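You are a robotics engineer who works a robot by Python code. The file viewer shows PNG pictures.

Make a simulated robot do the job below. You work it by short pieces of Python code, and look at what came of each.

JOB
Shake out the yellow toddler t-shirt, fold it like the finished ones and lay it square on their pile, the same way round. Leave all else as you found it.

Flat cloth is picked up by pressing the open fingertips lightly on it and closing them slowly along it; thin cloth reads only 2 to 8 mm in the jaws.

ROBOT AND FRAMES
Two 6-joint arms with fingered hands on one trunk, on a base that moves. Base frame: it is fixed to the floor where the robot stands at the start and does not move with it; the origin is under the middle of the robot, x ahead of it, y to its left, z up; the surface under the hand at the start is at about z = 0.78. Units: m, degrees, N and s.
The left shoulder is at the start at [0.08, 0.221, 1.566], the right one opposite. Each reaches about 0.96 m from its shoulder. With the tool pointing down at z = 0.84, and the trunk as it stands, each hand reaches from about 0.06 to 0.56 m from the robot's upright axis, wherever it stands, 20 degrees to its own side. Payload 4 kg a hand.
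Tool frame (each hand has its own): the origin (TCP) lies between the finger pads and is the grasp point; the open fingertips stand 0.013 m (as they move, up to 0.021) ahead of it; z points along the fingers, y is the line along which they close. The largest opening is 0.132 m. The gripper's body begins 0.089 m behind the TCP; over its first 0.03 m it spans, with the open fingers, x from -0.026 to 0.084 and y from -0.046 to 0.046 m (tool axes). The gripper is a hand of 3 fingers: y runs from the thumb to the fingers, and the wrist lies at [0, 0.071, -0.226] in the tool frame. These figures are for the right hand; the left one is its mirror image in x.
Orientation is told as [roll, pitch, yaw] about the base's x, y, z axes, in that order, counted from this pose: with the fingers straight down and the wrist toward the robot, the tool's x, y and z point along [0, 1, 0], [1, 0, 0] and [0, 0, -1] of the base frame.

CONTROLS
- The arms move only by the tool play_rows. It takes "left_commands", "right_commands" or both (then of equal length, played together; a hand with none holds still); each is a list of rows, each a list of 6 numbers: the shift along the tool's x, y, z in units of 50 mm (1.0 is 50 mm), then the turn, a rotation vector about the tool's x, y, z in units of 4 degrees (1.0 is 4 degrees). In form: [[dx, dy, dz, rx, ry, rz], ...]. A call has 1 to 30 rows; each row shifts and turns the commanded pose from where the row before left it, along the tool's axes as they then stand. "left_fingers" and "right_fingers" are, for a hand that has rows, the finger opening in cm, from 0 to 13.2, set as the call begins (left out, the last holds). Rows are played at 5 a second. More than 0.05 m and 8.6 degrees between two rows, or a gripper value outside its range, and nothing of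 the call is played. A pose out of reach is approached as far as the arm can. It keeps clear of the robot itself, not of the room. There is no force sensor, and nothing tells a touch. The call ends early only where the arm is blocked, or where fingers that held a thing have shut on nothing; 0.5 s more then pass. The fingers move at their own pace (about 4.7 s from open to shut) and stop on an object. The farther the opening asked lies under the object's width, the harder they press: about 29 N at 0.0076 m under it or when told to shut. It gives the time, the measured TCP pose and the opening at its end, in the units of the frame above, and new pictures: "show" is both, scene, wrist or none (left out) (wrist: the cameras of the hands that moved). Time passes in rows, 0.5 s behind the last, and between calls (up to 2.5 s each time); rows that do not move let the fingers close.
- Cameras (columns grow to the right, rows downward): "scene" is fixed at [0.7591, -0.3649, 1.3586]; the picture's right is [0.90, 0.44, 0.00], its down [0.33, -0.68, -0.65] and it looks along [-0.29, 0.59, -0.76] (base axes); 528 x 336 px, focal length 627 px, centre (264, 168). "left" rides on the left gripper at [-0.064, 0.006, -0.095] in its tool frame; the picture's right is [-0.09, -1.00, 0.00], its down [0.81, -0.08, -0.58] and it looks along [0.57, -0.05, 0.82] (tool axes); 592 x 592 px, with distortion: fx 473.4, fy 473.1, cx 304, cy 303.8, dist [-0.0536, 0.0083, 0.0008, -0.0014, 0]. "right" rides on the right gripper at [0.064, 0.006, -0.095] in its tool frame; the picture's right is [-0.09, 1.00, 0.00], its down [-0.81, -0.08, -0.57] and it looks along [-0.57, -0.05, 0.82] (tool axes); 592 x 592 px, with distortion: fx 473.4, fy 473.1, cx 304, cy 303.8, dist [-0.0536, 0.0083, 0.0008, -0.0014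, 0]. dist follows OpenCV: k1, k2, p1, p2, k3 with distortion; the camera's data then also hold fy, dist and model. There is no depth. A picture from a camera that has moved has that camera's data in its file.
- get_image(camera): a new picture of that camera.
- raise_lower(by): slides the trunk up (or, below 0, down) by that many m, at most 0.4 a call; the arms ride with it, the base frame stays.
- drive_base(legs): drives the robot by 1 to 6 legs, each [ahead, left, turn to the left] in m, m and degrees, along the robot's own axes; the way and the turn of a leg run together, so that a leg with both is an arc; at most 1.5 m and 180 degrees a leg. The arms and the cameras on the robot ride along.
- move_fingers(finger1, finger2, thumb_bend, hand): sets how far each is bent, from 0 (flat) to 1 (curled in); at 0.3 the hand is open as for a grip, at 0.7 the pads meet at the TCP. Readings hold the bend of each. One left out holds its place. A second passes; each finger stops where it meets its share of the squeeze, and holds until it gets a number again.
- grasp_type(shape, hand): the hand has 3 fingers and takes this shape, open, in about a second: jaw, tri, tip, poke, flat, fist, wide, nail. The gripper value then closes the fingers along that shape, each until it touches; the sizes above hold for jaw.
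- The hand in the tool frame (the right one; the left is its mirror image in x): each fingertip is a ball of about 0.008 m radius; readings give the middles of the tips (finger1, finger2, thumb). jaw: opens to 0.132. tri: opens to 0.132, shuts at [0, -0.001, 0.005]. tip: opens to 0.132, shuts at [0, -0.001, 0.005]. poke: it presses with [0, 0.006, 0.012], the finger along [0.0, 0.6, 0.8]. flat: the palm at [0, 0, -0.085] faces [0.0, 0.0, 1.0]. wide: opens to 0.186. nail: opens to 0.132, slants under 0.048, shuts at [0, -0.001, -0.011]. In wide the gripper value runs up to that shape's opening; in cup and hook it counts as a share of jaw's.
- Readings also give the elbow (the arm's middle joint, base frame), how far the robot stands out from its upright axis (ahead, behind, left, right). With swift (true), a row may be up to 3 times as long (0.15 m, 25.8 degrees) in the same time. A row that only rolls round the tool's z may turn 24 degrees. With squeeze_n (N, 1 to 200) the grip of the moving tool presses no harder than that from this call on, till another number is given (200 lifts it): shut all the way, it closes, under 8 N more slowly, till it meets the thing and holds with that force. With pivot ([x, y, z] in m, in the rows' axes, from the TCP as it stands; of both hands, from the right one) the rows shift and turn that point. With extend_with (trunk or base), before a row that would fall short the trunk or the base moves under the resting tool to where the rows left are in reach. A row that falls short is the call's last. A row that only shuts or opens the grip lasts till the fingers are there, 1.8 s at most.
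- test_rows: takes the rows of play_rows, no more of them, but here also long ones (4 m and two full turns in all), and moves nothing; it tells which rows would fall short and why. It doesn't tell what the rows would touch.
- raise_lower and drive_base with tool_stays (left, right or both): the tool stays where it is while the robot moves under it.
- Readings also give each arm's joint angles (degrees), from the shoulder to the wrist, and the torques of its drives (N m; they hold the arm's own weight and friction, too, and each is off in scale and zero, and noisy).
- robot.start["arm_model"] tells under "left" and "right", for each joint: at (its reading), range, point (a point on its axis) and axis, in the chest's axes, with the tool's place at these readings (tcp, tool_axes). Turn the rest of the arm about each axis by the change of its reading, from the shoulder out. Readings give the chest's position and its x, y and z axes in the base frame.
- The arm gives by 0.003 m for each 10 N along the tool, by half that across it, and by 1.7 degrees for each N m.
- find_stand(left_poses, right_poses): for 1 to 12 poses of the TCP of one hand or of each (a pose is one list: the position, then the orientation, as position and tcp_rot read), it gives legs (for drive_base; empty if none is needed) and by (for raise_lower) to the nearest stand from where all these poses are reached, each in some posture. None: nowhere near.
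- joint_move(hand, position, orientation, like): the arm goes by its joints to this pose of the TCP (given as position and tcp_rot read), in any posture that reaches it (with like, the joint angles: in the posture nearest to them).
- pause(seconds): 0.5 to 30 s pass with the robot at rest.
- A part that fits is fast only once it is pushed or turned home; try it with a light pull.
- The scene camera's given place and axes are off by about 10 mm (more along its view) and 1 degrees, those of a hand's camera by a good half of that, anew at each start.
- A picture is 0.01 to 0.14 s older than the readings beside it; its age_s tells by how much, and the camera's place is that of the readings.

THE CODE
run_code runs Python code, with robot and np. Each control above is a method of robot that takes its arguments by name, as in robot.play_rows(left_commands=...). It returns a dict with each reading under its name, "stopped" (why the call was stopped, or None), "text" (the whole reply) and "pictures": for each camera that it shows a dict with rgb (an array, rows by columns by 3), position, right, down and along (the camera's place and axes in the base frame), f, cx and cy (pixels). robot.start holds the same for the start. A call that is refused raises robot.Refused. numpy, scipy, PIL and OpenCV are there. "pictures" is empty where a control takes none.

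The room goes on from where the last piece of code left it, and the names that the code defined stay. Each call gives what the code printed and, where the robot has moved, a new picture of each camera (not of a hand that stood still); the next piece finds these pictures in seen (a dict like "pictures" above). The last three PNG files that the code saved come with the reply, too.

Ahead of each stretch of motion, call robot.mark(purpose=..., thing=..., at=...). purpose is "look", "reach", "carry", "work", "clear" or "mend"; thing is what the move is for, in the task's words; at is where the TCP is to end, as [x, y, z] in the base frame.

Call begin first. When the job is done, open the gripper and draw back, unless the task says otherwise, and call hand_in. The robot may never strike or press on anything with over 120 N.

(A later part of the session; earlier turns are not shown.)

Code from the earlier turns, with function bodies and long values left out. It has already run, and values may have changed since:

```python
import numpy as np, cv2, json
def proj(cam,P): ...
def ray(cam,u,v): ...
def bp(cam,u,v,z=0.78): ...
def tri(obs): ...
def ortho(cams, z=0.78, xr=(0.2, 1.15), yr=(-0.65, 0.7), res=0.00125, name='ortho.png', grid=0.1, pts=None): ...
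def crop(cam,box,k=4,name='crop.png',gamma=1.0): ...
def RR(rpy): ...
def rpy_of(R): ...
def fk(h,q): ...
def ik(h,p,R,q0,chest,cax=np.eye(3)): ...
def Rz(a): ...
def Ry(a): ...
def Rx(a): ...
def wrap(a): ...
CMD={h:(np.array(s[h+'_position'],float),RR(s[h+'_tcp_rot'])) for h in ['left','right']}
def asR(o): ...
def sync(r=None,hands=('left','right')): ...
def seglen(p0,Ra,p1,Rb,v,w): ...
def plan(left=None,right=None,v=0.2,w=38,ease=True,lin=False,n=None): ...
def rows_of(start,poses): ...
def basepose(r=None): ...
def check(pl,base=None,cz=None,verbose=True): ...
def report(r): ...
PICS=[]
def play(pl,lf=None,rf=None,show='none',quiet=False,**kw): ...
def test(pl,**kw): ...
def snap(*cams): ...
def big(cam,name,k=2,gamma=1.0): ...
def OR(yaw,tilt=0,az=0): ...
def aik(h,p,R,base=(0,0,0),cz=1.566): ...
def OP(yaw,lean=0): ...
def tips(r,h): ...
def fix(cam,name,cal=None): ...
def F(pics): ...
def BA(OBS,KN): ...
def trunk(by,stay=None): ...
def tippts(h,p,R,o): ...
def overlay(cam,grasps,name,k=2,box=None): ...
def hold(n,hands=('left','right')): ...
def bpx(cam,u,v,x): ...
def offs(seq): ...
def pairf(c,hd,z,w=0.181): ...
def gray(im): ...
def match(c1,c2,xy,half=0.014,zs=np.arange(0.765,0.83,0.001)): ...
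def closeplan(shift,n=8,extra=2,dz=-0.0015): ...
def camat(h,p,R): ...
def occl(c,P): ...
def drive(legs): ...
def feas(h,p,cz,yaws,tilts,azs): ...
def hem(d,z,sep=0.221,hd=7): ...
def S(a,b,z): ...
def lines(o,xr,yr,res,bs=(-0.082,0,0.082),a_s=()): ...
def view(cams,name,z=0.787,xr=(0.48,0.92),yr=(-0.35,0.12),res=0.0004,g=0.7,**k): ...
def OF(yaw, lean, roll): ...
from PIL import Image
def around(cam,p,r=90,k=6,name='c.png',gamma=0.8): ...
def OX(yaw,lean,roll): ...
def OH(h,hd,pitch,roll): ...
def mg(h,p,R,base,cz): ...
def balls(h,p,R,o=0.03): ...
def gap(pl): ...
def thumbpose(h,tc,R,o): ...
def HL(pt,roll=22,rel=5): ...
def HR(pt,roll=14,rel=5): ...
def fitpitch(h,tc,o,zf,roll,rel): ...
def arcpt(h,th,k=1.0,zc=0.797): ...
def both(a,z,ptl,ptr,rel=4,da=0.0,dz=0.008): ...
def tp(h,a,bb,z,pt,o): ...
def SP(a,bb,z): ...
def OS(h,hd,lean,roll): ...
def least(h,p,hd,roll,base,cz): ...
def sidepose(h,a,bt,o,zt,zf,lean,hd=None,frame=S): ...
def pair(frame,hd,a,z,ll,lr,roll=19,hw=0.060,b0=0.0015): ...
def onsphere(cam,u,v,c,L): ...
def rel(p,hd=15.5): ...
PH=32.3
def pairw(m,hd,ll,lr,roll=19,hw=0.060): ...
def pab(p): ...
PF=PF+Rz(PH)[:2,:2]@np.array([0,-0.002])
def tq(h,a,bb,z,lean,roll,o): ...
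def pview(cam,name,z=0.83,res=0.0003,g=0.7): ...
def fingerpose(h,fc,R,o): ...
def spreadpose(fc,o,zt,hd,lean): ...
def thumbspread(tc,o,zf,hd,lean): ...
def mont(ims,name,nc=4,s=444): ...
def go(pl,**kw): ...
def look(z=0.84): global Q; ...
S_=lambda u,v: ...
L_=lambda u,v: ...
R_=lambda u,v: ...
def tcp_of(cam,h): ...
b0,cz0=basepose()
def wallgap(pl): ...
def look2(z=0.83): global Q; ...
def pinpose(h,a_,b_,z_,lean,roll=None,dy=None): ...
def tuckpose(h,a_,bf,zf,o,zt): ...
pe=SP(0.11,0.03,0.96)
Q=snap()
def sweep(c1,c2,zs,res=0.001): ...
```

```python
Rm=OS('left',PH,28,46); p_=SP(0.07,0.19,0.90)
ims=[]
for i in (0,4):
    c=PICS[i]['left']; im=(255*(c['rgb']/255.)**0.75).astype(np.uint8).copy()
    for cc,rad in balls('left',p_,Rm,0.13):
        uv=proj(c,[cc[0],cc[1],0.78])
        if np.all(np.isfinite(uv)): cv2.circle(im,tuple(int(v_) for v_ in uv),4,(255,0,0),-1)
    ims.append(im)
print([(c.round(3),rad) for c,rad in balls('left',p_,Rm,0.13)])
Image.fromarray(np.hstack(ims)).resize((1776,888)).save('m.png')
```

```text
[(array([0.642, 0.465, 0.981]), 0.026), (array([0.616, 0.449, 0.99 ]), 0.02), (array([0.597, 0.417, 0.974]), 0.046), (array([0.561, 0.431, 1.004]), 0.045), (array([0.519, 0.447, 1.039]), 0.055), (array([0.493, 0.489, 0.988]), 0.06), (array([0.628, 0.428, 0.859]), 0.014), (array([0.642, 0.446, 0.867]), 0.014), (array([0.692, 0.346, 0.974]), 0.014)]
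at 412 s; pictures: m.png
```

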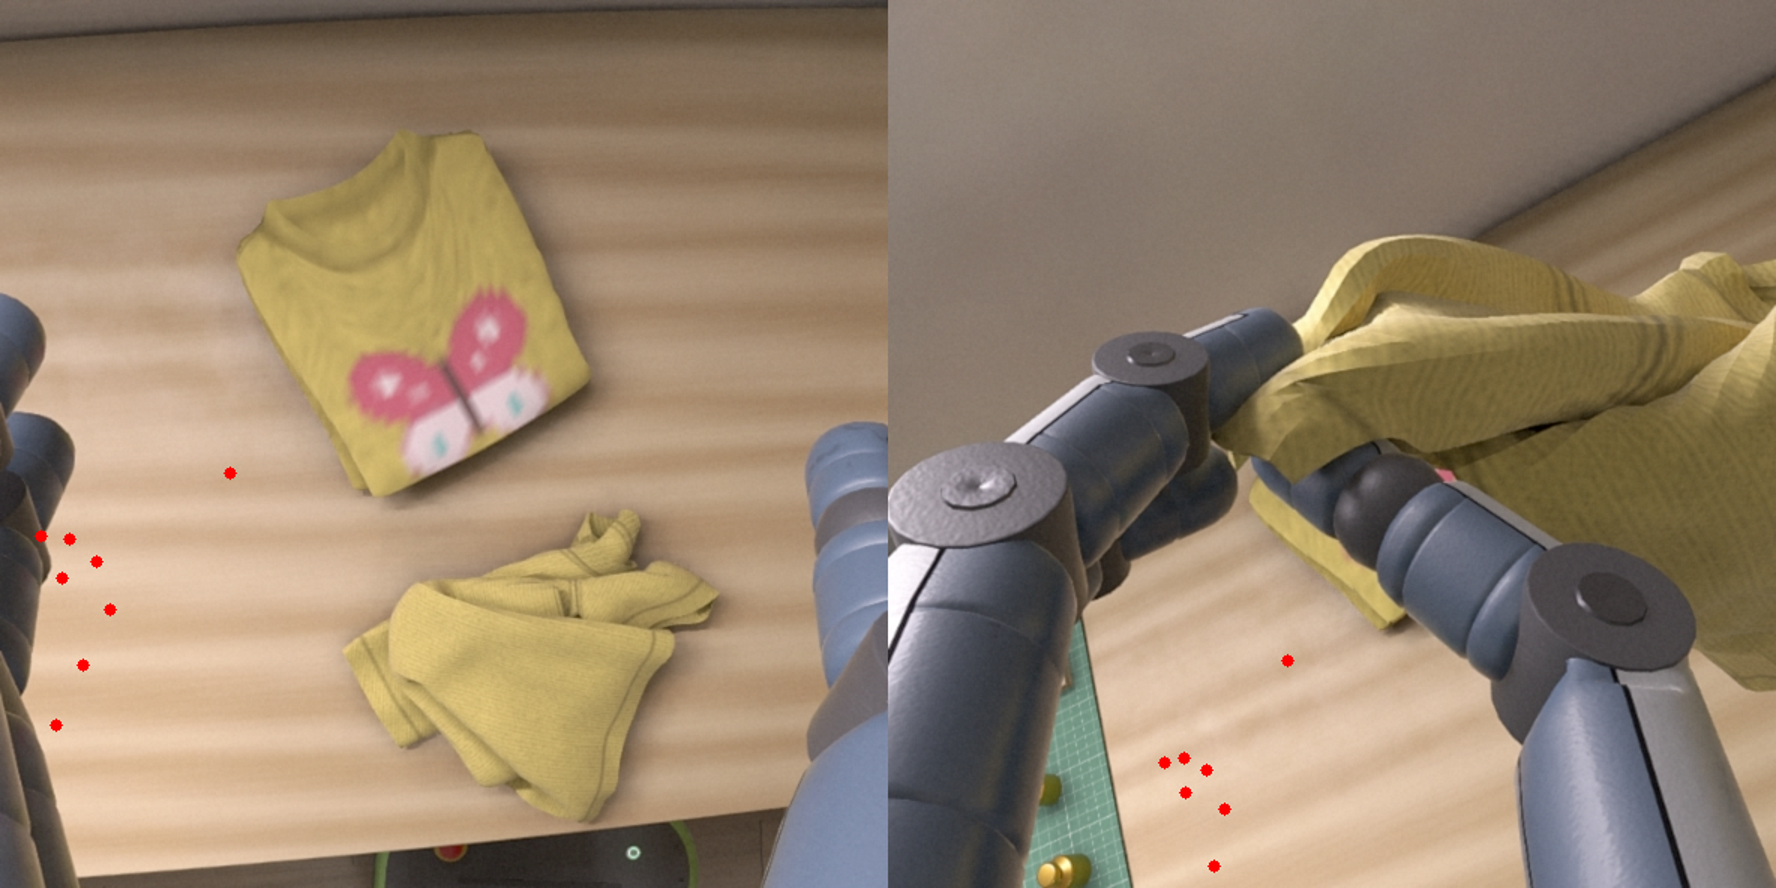

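```python
pl=plan(left=[(SP(0.085,0.15,0.94),OS('left',PH,27,28)),(p_,Rm)],v=0.14,w=30)
robot.mark(purpose='look',thing='yellow toddler t-shirt',at=[float(v_) for v_ in p_])
r=go(pl)
Q=snap('left','right')
crop(Q['left'],(200,20,560,440),3,'l.png',0.7)
```

```text
left 9 rows; min margin 21.5 at 4 [ 25.   3.   0. 125.  56. -82. 111.] end [ 40.  -6.   0. 117.  85. -77.  92.]
margin 21.5 gap 0.138
t 414.5 stopped None base [0.1586, 0.0584, -0.2] cz 1.2825
  left [0.6854, 0.3836, 0.9005] [-28.2, 46.0, 122.3] open 0.0893 err mm [-0.3  0.8  0.5] q [39.9, -6.8, 0.0, 117.2, 84.9, -77.3, 91.7]
  right [0.8857, 0.0504, 0.9494] [27.5, 26.0, -57.8] open 0.0887 err mm [ 0.   2.6 -0.6] q [-2.7, 46.2, 0.0, 58.4, 73.0, -101.8, 75.3]
left [0.43, 0.43, 0.43] [((0.0832, 0.2278), 0.8635), ((0.0622, 0.2211), 0.8554), ((0.073, 0.1508), 0.9368)]
at 415 s; pictures: scene, left, l.png
```

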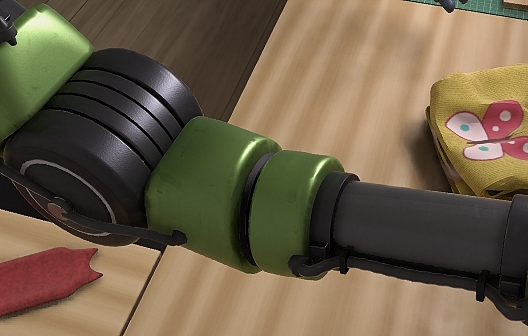

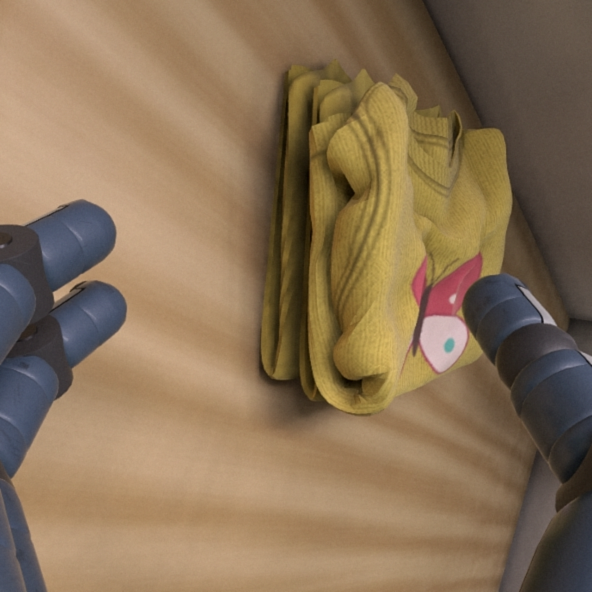

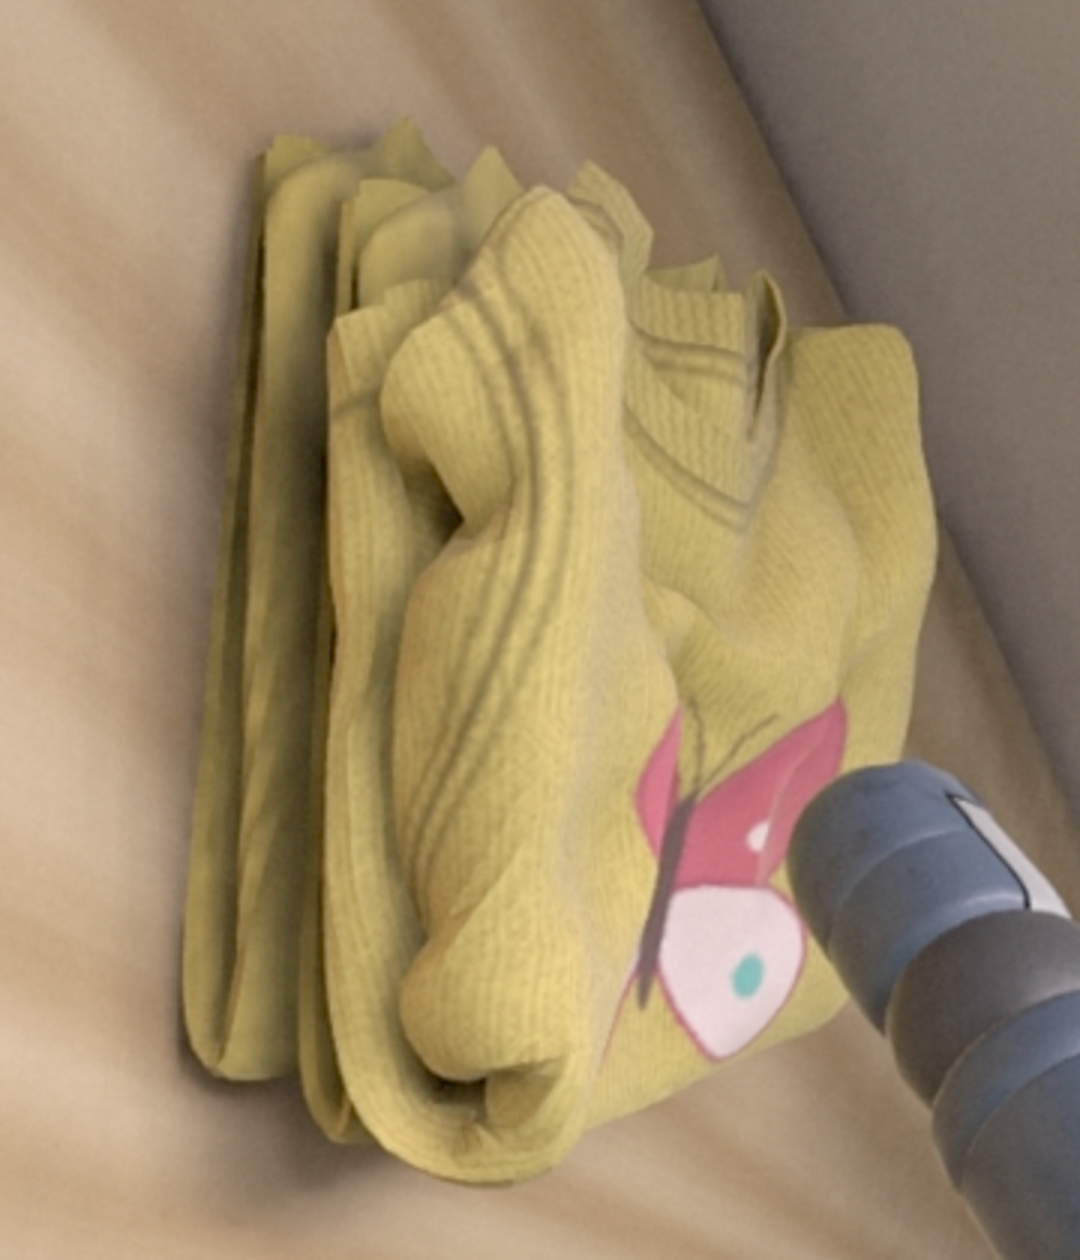

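```python
o=0.048
def fp(h,a_,b_,z_,ro,o,lean=None,dy=None):
    Rm=OS(h,PH+({'left':0,'right':-10}[h] if dy is None else dy),{'left':2,'right':7}[h] if lean is None else lean,ro)
    return fingerpose(h,SP(a_,b_,z_),Rm,o)
W1=fp('left',0.098,0.130,0.834,41,o); W2=fp('left',0.098,0.108,0.8305,41,o); W3=fp('left',0.098,0.064,0.831,40,o)
for W in (W1,W3): print([(tuple(map(float,pab(t))),round(float(t[2]),4)) for t in tippts('left',*W,o)])
pl=plan(left=[W1,W2,W3],v=[0.06,0.05,0.04],w=20)
print(len(pl['left']),[ (pab(p_)[1],round(p_[2],3)) for p_,_ in pl['left']])
robot.mark(purpose='mend',thing='yellow toddler t-shirt',at=[float(v_) for v_ in W3[0]])
r=go(pl,lf=4.8)
look(0.84)
```

```text
[((0.086, 0.1297), 0.8337), ((0.11, 0.1303), 0.8343), ((0.098, 0.082), 0.8764)]
[((0.086, 0.0637), 0.8307), ((0.11, 0.0643), 0.8313), ((0.098, 0.0153), 0.8725)]
17 [(np.float64(0.1849), np.float64(0.896)), (np.float64(0.1746), np.float64(0.889)), (np.float64(0.1644), np.float64(0.882)), (np.float64(0.1542), np.float64(0.876)), (np.float64(0.1442), np.float64(0.871)), (np.float64(0.1342), np.float64(0.867)), (np.float64(0.1243), np.float64(0.863)), (np.float64(0.1146), np.float64(0.86)), (np.float64(0.1049), np.float64(0.858)), (np.float64(0.095), np.float64(0.856)), (np.float64(0.0857), np.float64(0.855)), (np.float64(0.0771), np.float64(0.855)), (np.float64(0.0687), np.float64(0.855)), (np.float64(0.0607), np.float64(0.855)), (np.float64(0.0531), np.float64(0.855)), (np.float64(0.046), np.float64(0.855)), (np.float64(0.0427), np.float64(0.855))]
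left 17 rows; min margin 28.1 at 8 [ 28.  12.   0.  95.  80. -87. 106.] end [ 20.  13.   0.  93.  76. -80. 107.]
margin 28.1 gap 0.183
t 419.1 stopped None base [0.1586, 0.0584, -0.2] cz 1.2825
  left [0.7885, 0.2724, 0.8555] [-2.3, 39.7, 122.2] open 0.0476 err mm [ 0.6 -0.8  0.1] q [19.9, 12.9, 0.0, 93.4, 76.0, -79.4, 106.9]
  right [0.8852, 0.0502, 0.9493] [27.5, 26.0, -57.8] open 0.0887 err mm [-0.5  2.4 -0.7] q [-2.7, 46.1, 0.0, 58.8, 73.0, -101.8, 75.5]
left [0.56, 0.55, 0.56] [((0.1098, 0.0644), 0.8318), ((0.0859, 0.0628), 0.8305), ((0.0985, 0.0141), 0.874)]
at 419 s; pictures: scene, left, pl.png, l.png, r.png
```

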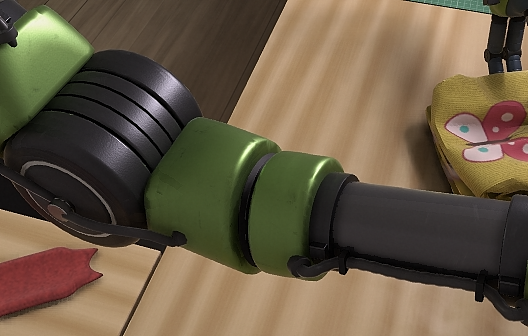

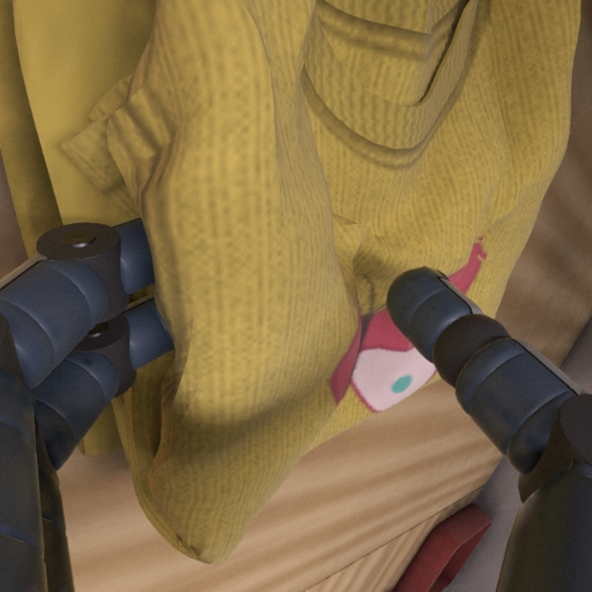

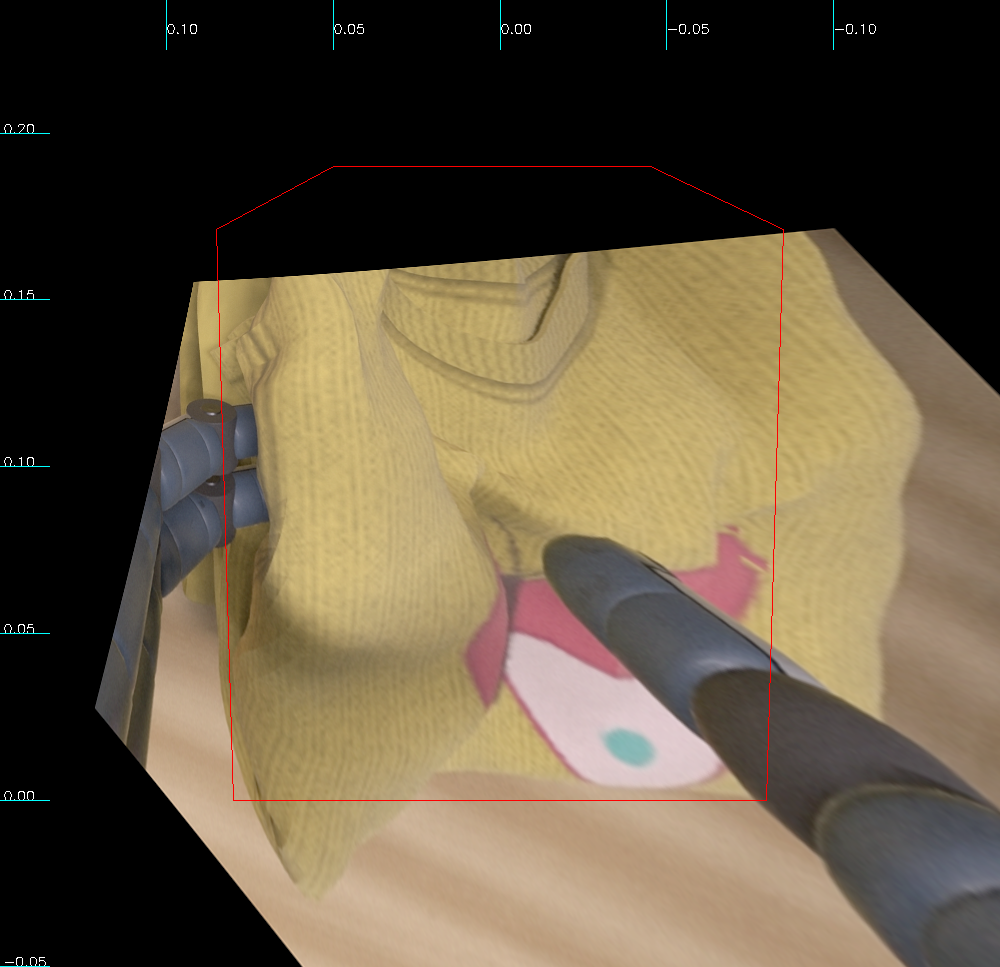

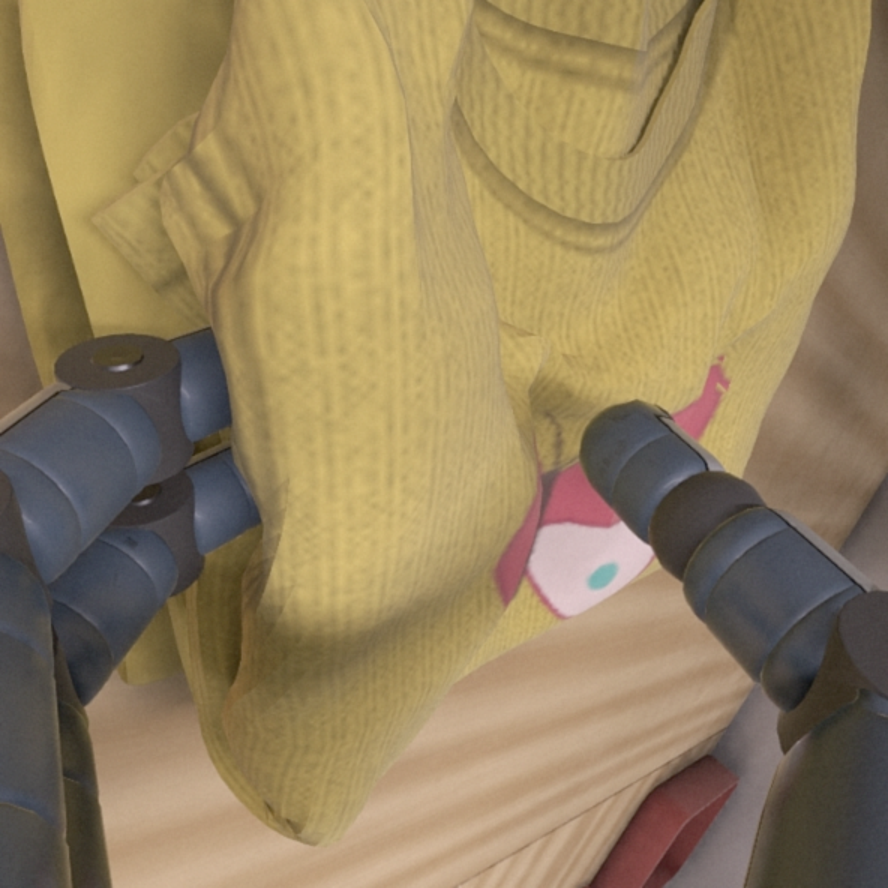

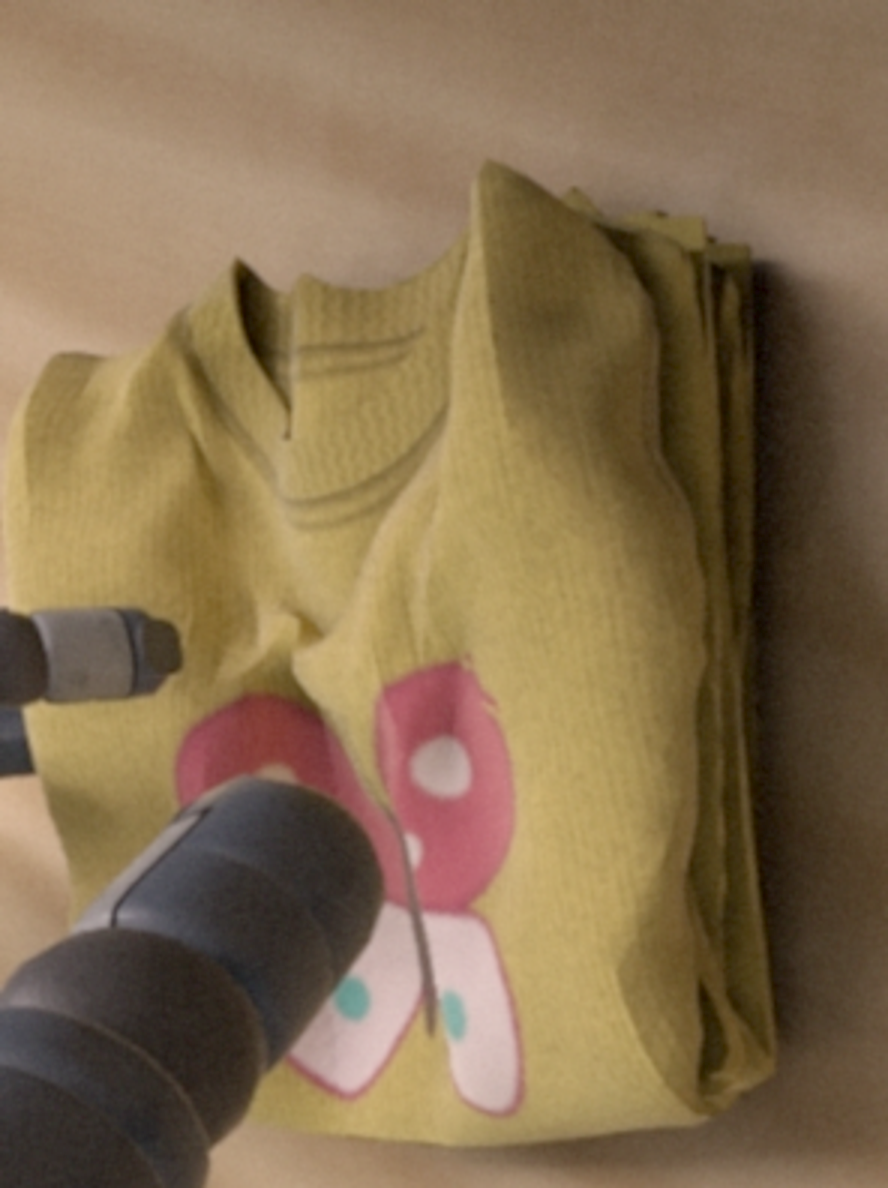

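```python
W4=fp('left',0.098,0.068,0.834,6,o)
print([(tuple(map(float,pab(t))),round(float(t[2]),4)) for t in tippts('left',*W4,o)])
pl={'left':[fp('left',0.098,0.064+0.004*s_,0.831+0.003*s_,40-34*s_,o) for s_ in (0.1,0.28,0.46,0.64,0.8,0.93,1.0)]}
robot.mark(purpose='work',thing='yellow toddler t-shirt',at=[float(v_) for v_ in W4[0]])
r=go(pl)
r=robot.move_fingers(finger1=0.32,finger2=0.32,hand='left')
report(r); print(r['left_bend'],[ (pab(t),round(t[2],4)) for t in tips(r,'left')])
look(0.84)
```

```text
[((0.086, 0.068), 0.8336), ((0.11, 0.068), 0.8344), ((0.098, 0.0044), 0.8412)]
left 7 rows; min margin 24.7 at 6 [  8.  22.   0.  94.  40. -90. 124.] end [  8.  22.   0.  94.  40. -90. 124.]
margin 24.7 gap 0.162
t 421.6 stopped None base [0.1586, 0.0584, -0.2] cz 1.2825
  left [0.7916, 0.2674, 0.8435] [-2.1, 5.8, 122.4] open 0.047 err mm [ 0.5 -0.7  1.2] q [7.3, 21.3, 0.0, 94.7, 39.5, -90.3, 124.1]
  right [0.8853, 0.05, 0.9493] [27.5, 26.0, -57.8] open 0.0887 err mm [-0.4  2.2 -0.7] q [-2.7, 46.0, 0.0, 58.9, 73.0, -101.9, 75.6]
left [0.56, 0.55, 0.56] [((0.1096, 0.0679), 0.8365), ((0.0858, 0.0668), 0.8339), ((0.0985, 0.0026), 0.8435)]
t 423.0 stopped None base [0.1586, 0.0584, -0.2] cz 1.2825
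  left [0.7912, 0.2679, 0.8426] [-2.1, 5.8, 122.4] open 0.0887 err mm [ 0.1 -0.2  0.3] q [7.3, 21.2, 0.0, 94.6, 39.6, -90.2, 124.0]
  right [0.8853, 0.05, 0.9493] [27.5, 26.0, -57.8] open 0.0887 err mm [-0.4  2.2 -0.7] q [-2.7, 46.0, 0.0, 58.9, 73.0, -101.9, 75.6]
[0.32, 0.32, 0.56] [(array([0.1097, 0.1056]), np.float64(0.83)), (array([0.0859, 0.1067]), np.float64(0.8292)), (array([0.0984, 0.0032]), np.float64(0.8426))]
at 423 s; pictures: scene, left, pl.png, l.png, r.png
```

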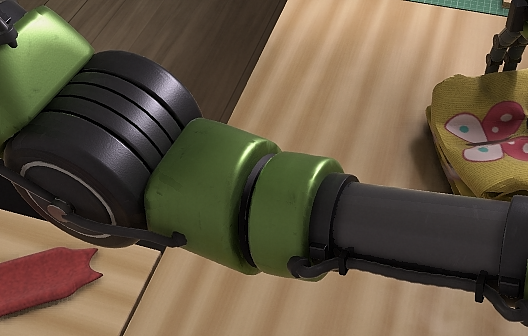

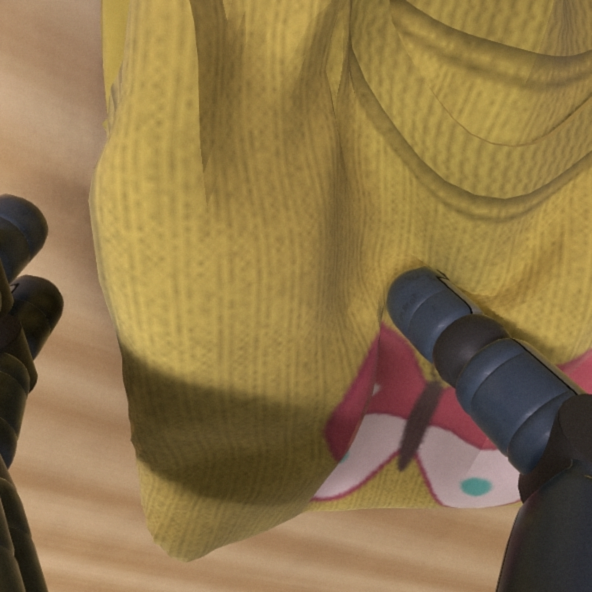

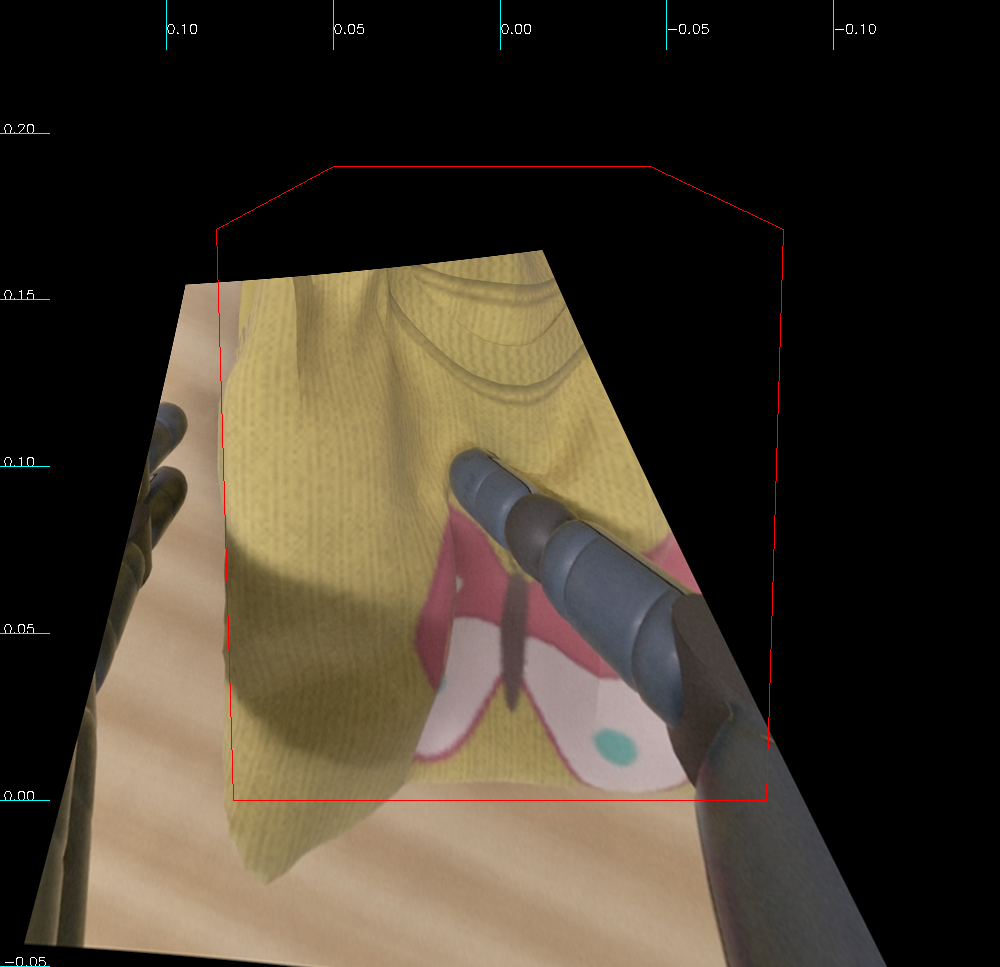

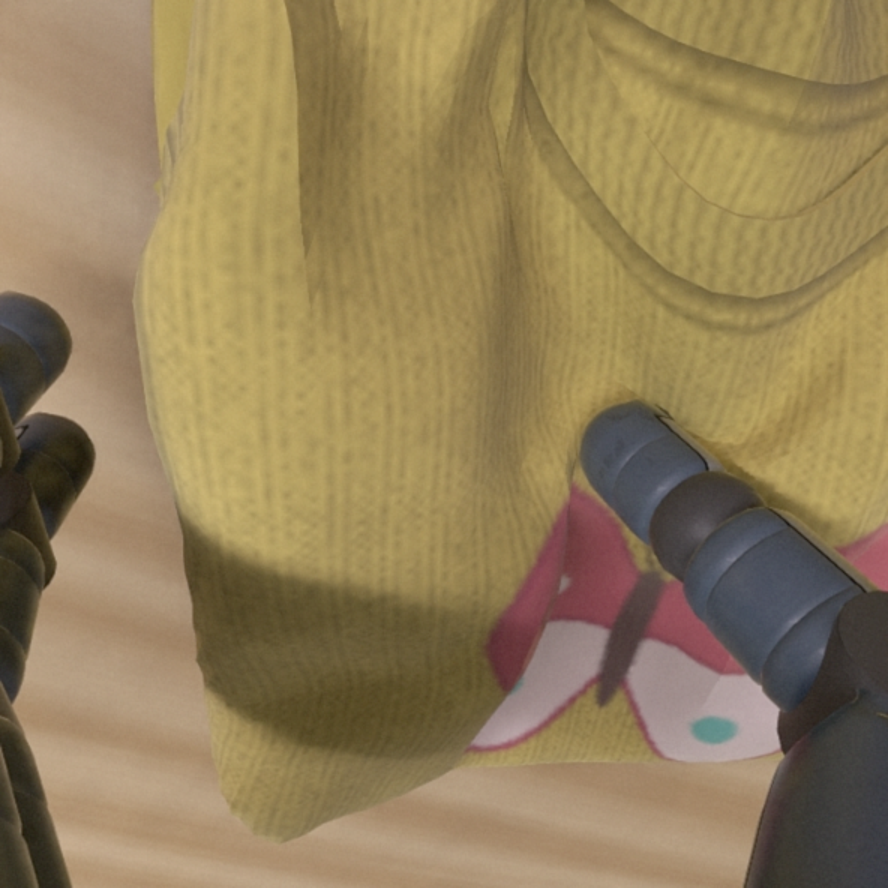

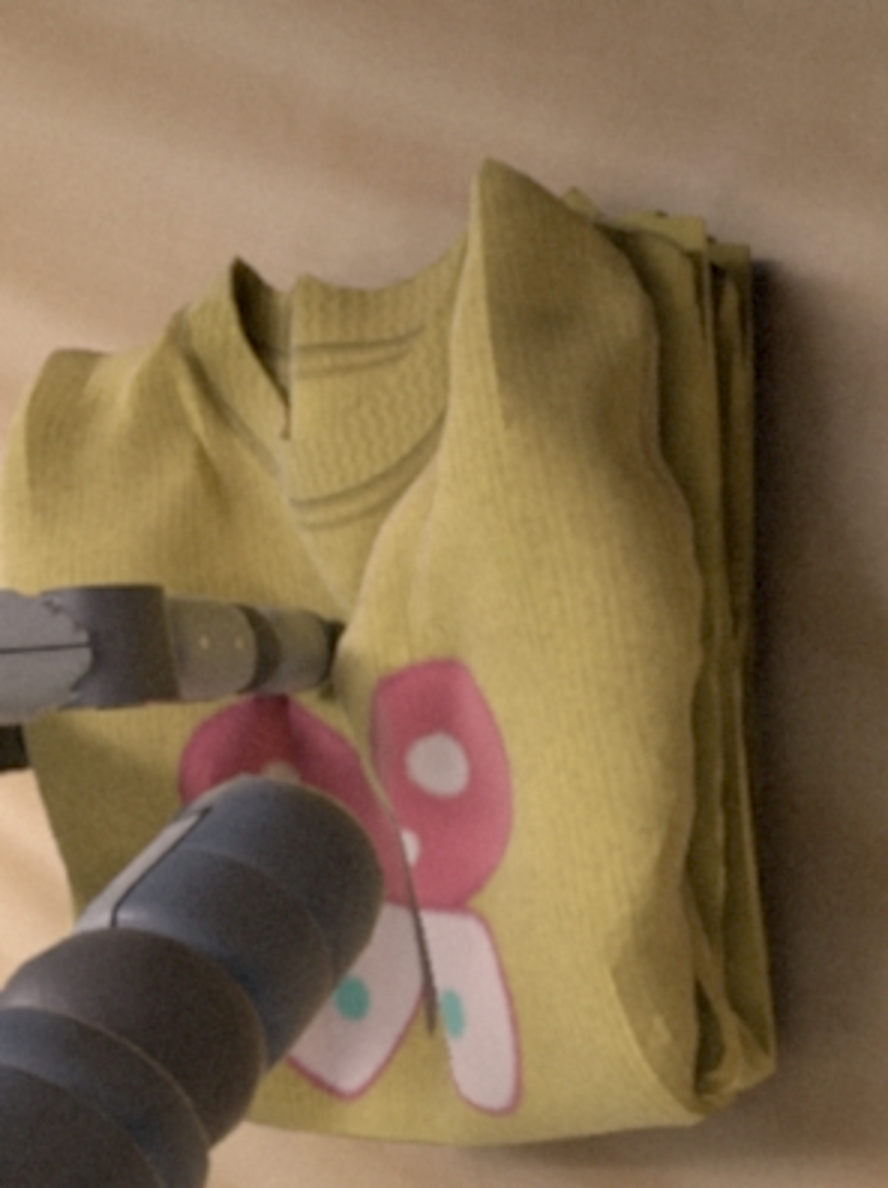

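```python
FC=np.mean(np.array(r['left_fingertips'])[:2],0)
def fp2(a_,b_,z_,ro,lean=2):
    Rm=OS('left',PH,lean,ro); return SP(a_,b_,z_)-Rm@FC,Rm
pl=plan(left=[fp2(0.097,0.108,0.868,10),fp2(0.085,0.075,0.888,15),fp2(0.075,0.038,0.876,17),fp2(0.075,0.036,0.8455,17),fp2(0.075,0.064,0.8445,16)],v=[0.07,0.09,0.09,0.06,0.035],w=26)
print([(tuple(map(float,pab(p_+Rm@FC))),round(float((p_+Rm@FC)[2]),3)) for p_,Rm in pl['left']])
robot.mark(purpose='work',thing='yellow toddler t-shirt',at=[float(v_) for v_ in pl['left'][-1][0]])
r=go(pl)
look(0.84)
```

```text
[((0.0976, 0.1072), 0.836), ((0.0972, 0.1082), 0.848), ((0.097, 0.1083), 0.859), ((0.0969, 0.1076), 0.87), ((0.0929, 0.0971), 0.881), ((0.0867, 0.08), 0.888), ((0.0813, 0.0626), 0.886), ((0.0762, 0.0433), 0.88), ((0.075, 0.0375), 0.873), ((0.075, 0.0365), 0.858), ((0.075, 0.036), 0.847), ((0.075, 0.037), 0.845), ((0.075, 0.0415), 0.845), ((0.075, 0.049), 0.844), ((0.075, 0.0586), 0.844), ((0.075, 0.064), 0.844)]
left 16 rows; min margin 21.5 at 3 [ 10.  23.   0.  99.  44. -93. 127.] end [  6.  19.   0.  99.  47. -85. 127.]
margin 21.5 gap 0.085
t 426.7 stopped None base [0.1586, 0.0584, -0.2] cz 1.2825
  left [0.7929, 0.2231, 0.87] [-2.0, 16.0, 122.5] open 0.089 err mm [0.3 0.2 0.4] q [6.0, 18.8, 0.0, 99.6, 47.0, -85.1, 126.6]
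  right [0.8852, 0.05, 0.9494] [27.5, 26.0, -57.7] open 0.0887 err mm [-0.5  2.2 -0.6] q [-2.7, 46.0, 0.0, 58.9, 73.0, -101.8, 75.5]
left [0.32, 0.32, 0.56] [((0.0872, 0.064), 0.8456), ((0.0632, 0.0644), 0.8444), ((0.076, -0.035), 0.8759)]
at 427 s; pictures: scene, left, pl.png, l.png, r.png
```

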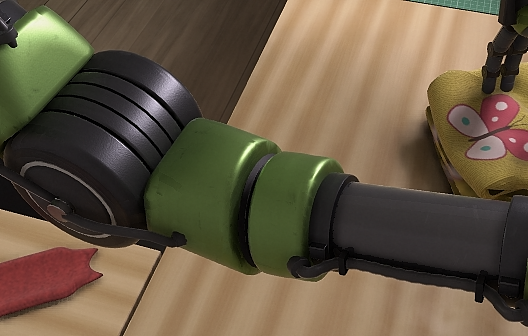

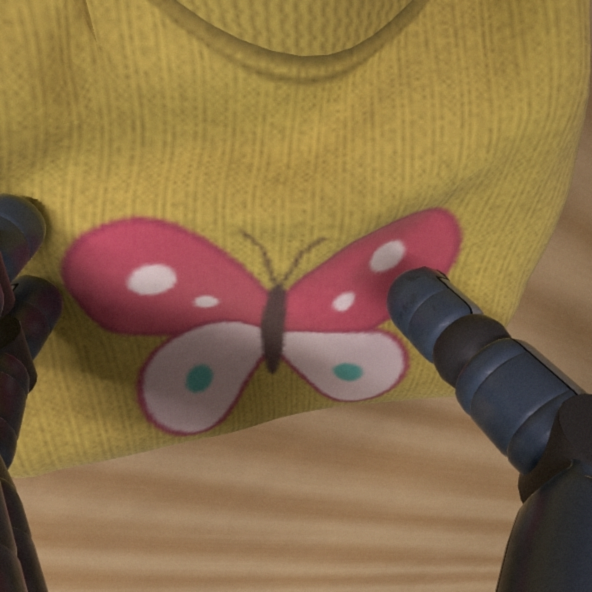

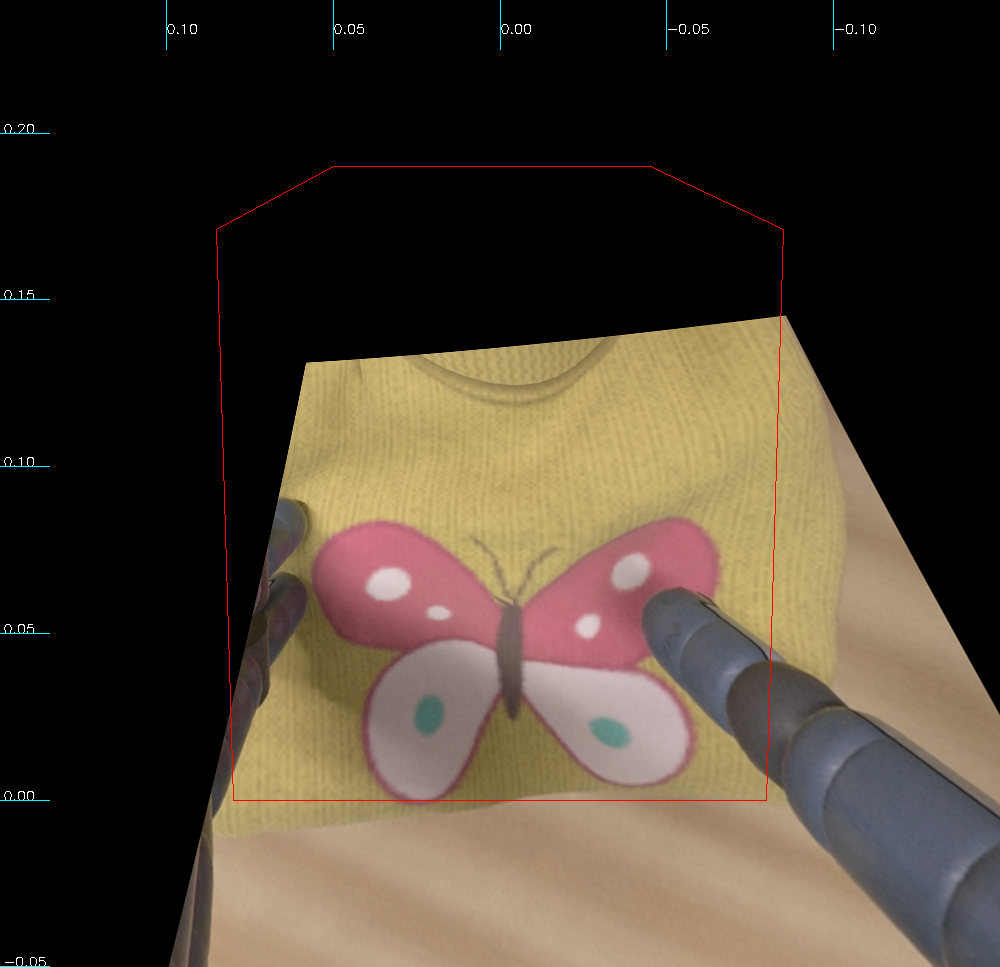

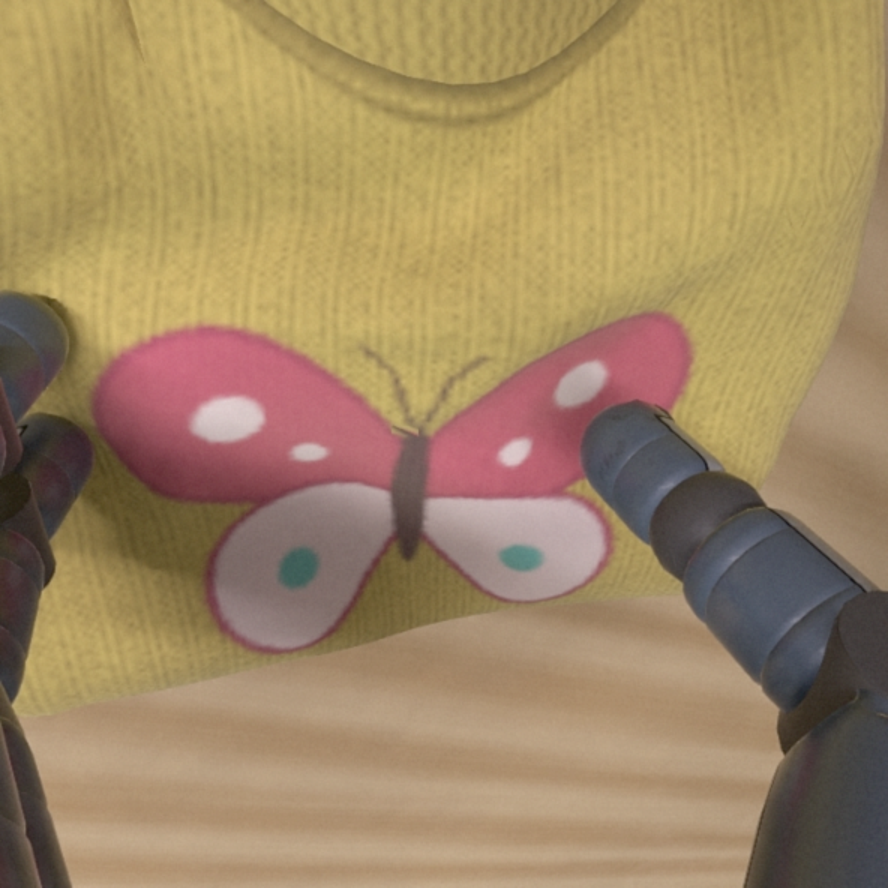

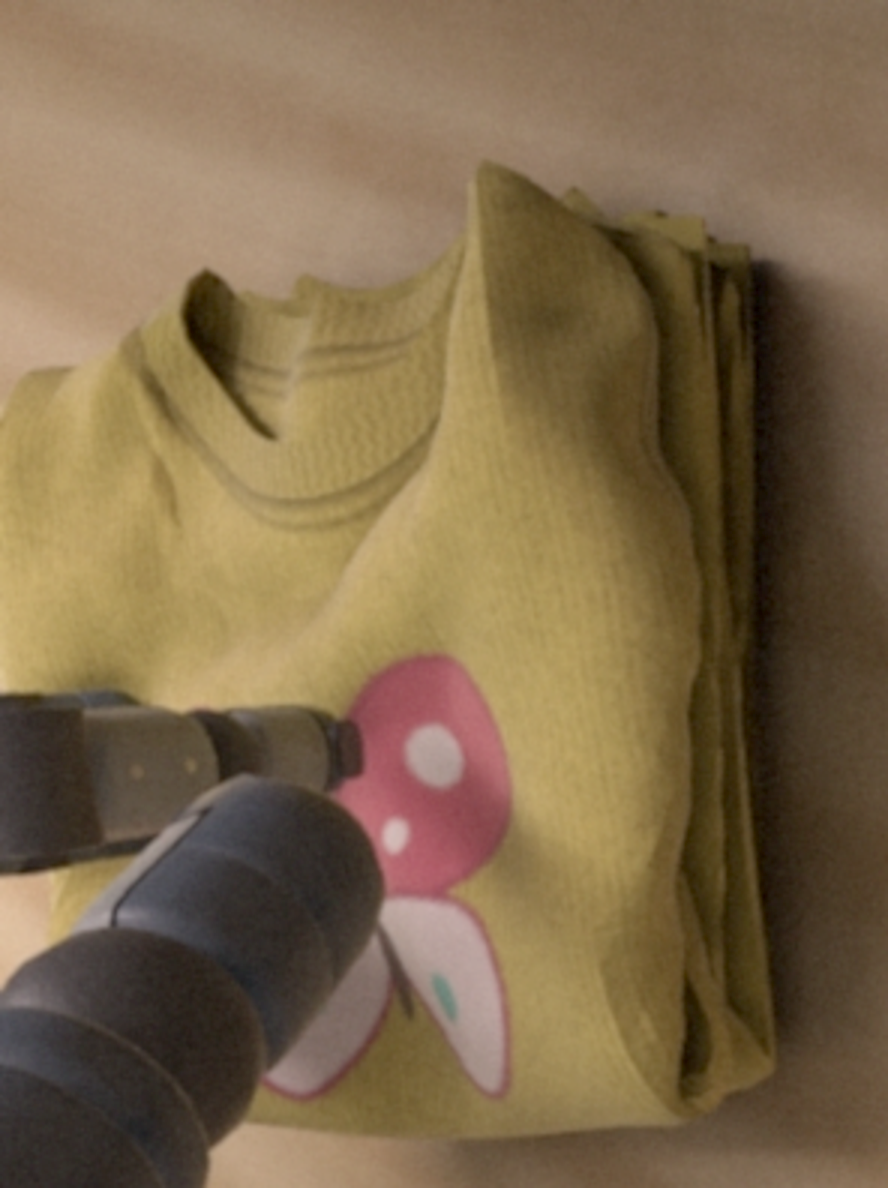

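```python
pe=SP(0.10,0.02,0.97)
robot.mark(purpose='clear',thing='yellow toddler t-shirt',at=[float(v_) for v_ in pe])
r=go(plan(left=[(CMD['left'][0]+[0,0,0.04],CMD['left'][1])],n=3),quiet=True)
r=go(plan(left=[(pe,OS('left',PH,25,0))],v=0.1,w=24),lf=13)
look(0.835)
```

```text
left 3 rows; min margin 25.6 at 2 [  6.  22.   0. 102.  47. -89. 131.] end [  6.  22.   0. 102.  47. -89. 131.]
margin 25.6 gap 0.103
left [0.32, 0.32, 0.56] [((0.087, 0.0638), 0.8847), ((0.063, 0.064), 0.8841), ((0.0757, -0.0354), 0.9156)]
left 7 rows; min margin 20.5 at 6 [ -2.  23.   0. 114.  21. -94. 125.] end [ -2.  23.   0. 114.  21. -94. 125.]
margin 20.5 gap 0.102
t 430.0 stopped None base [0.1586, 0.0584, -0.2] cz 1.2825
  left [0.8022, 0.2548, 0.9708] [-25.0, -0.2, 122.4] open 0.1296 err mm [ 0.3 -0.3  0.8] q [-2.0, 23.0, 0.0, 114.3, 20.2, -94.6, 124.7]
  right [0.8853, 0.0498, 0.9493] [27.5, 26.0, -57.7] open 0.0887 err mm [-0.4  2.  -0.7] q [-2.7, 46.0, 0.0, 58.9, 73.0, -101.9, 75.6]
left [0.31, 0.31, 0.31] [((0.1128, 0.0922), 0.972), ((0.0908, 0.0925), 0.9628), ((0.1026, -0.0542), 0.9673)]
at 430 s; pictures: scene, left, pl.png, l.png, r.png
```

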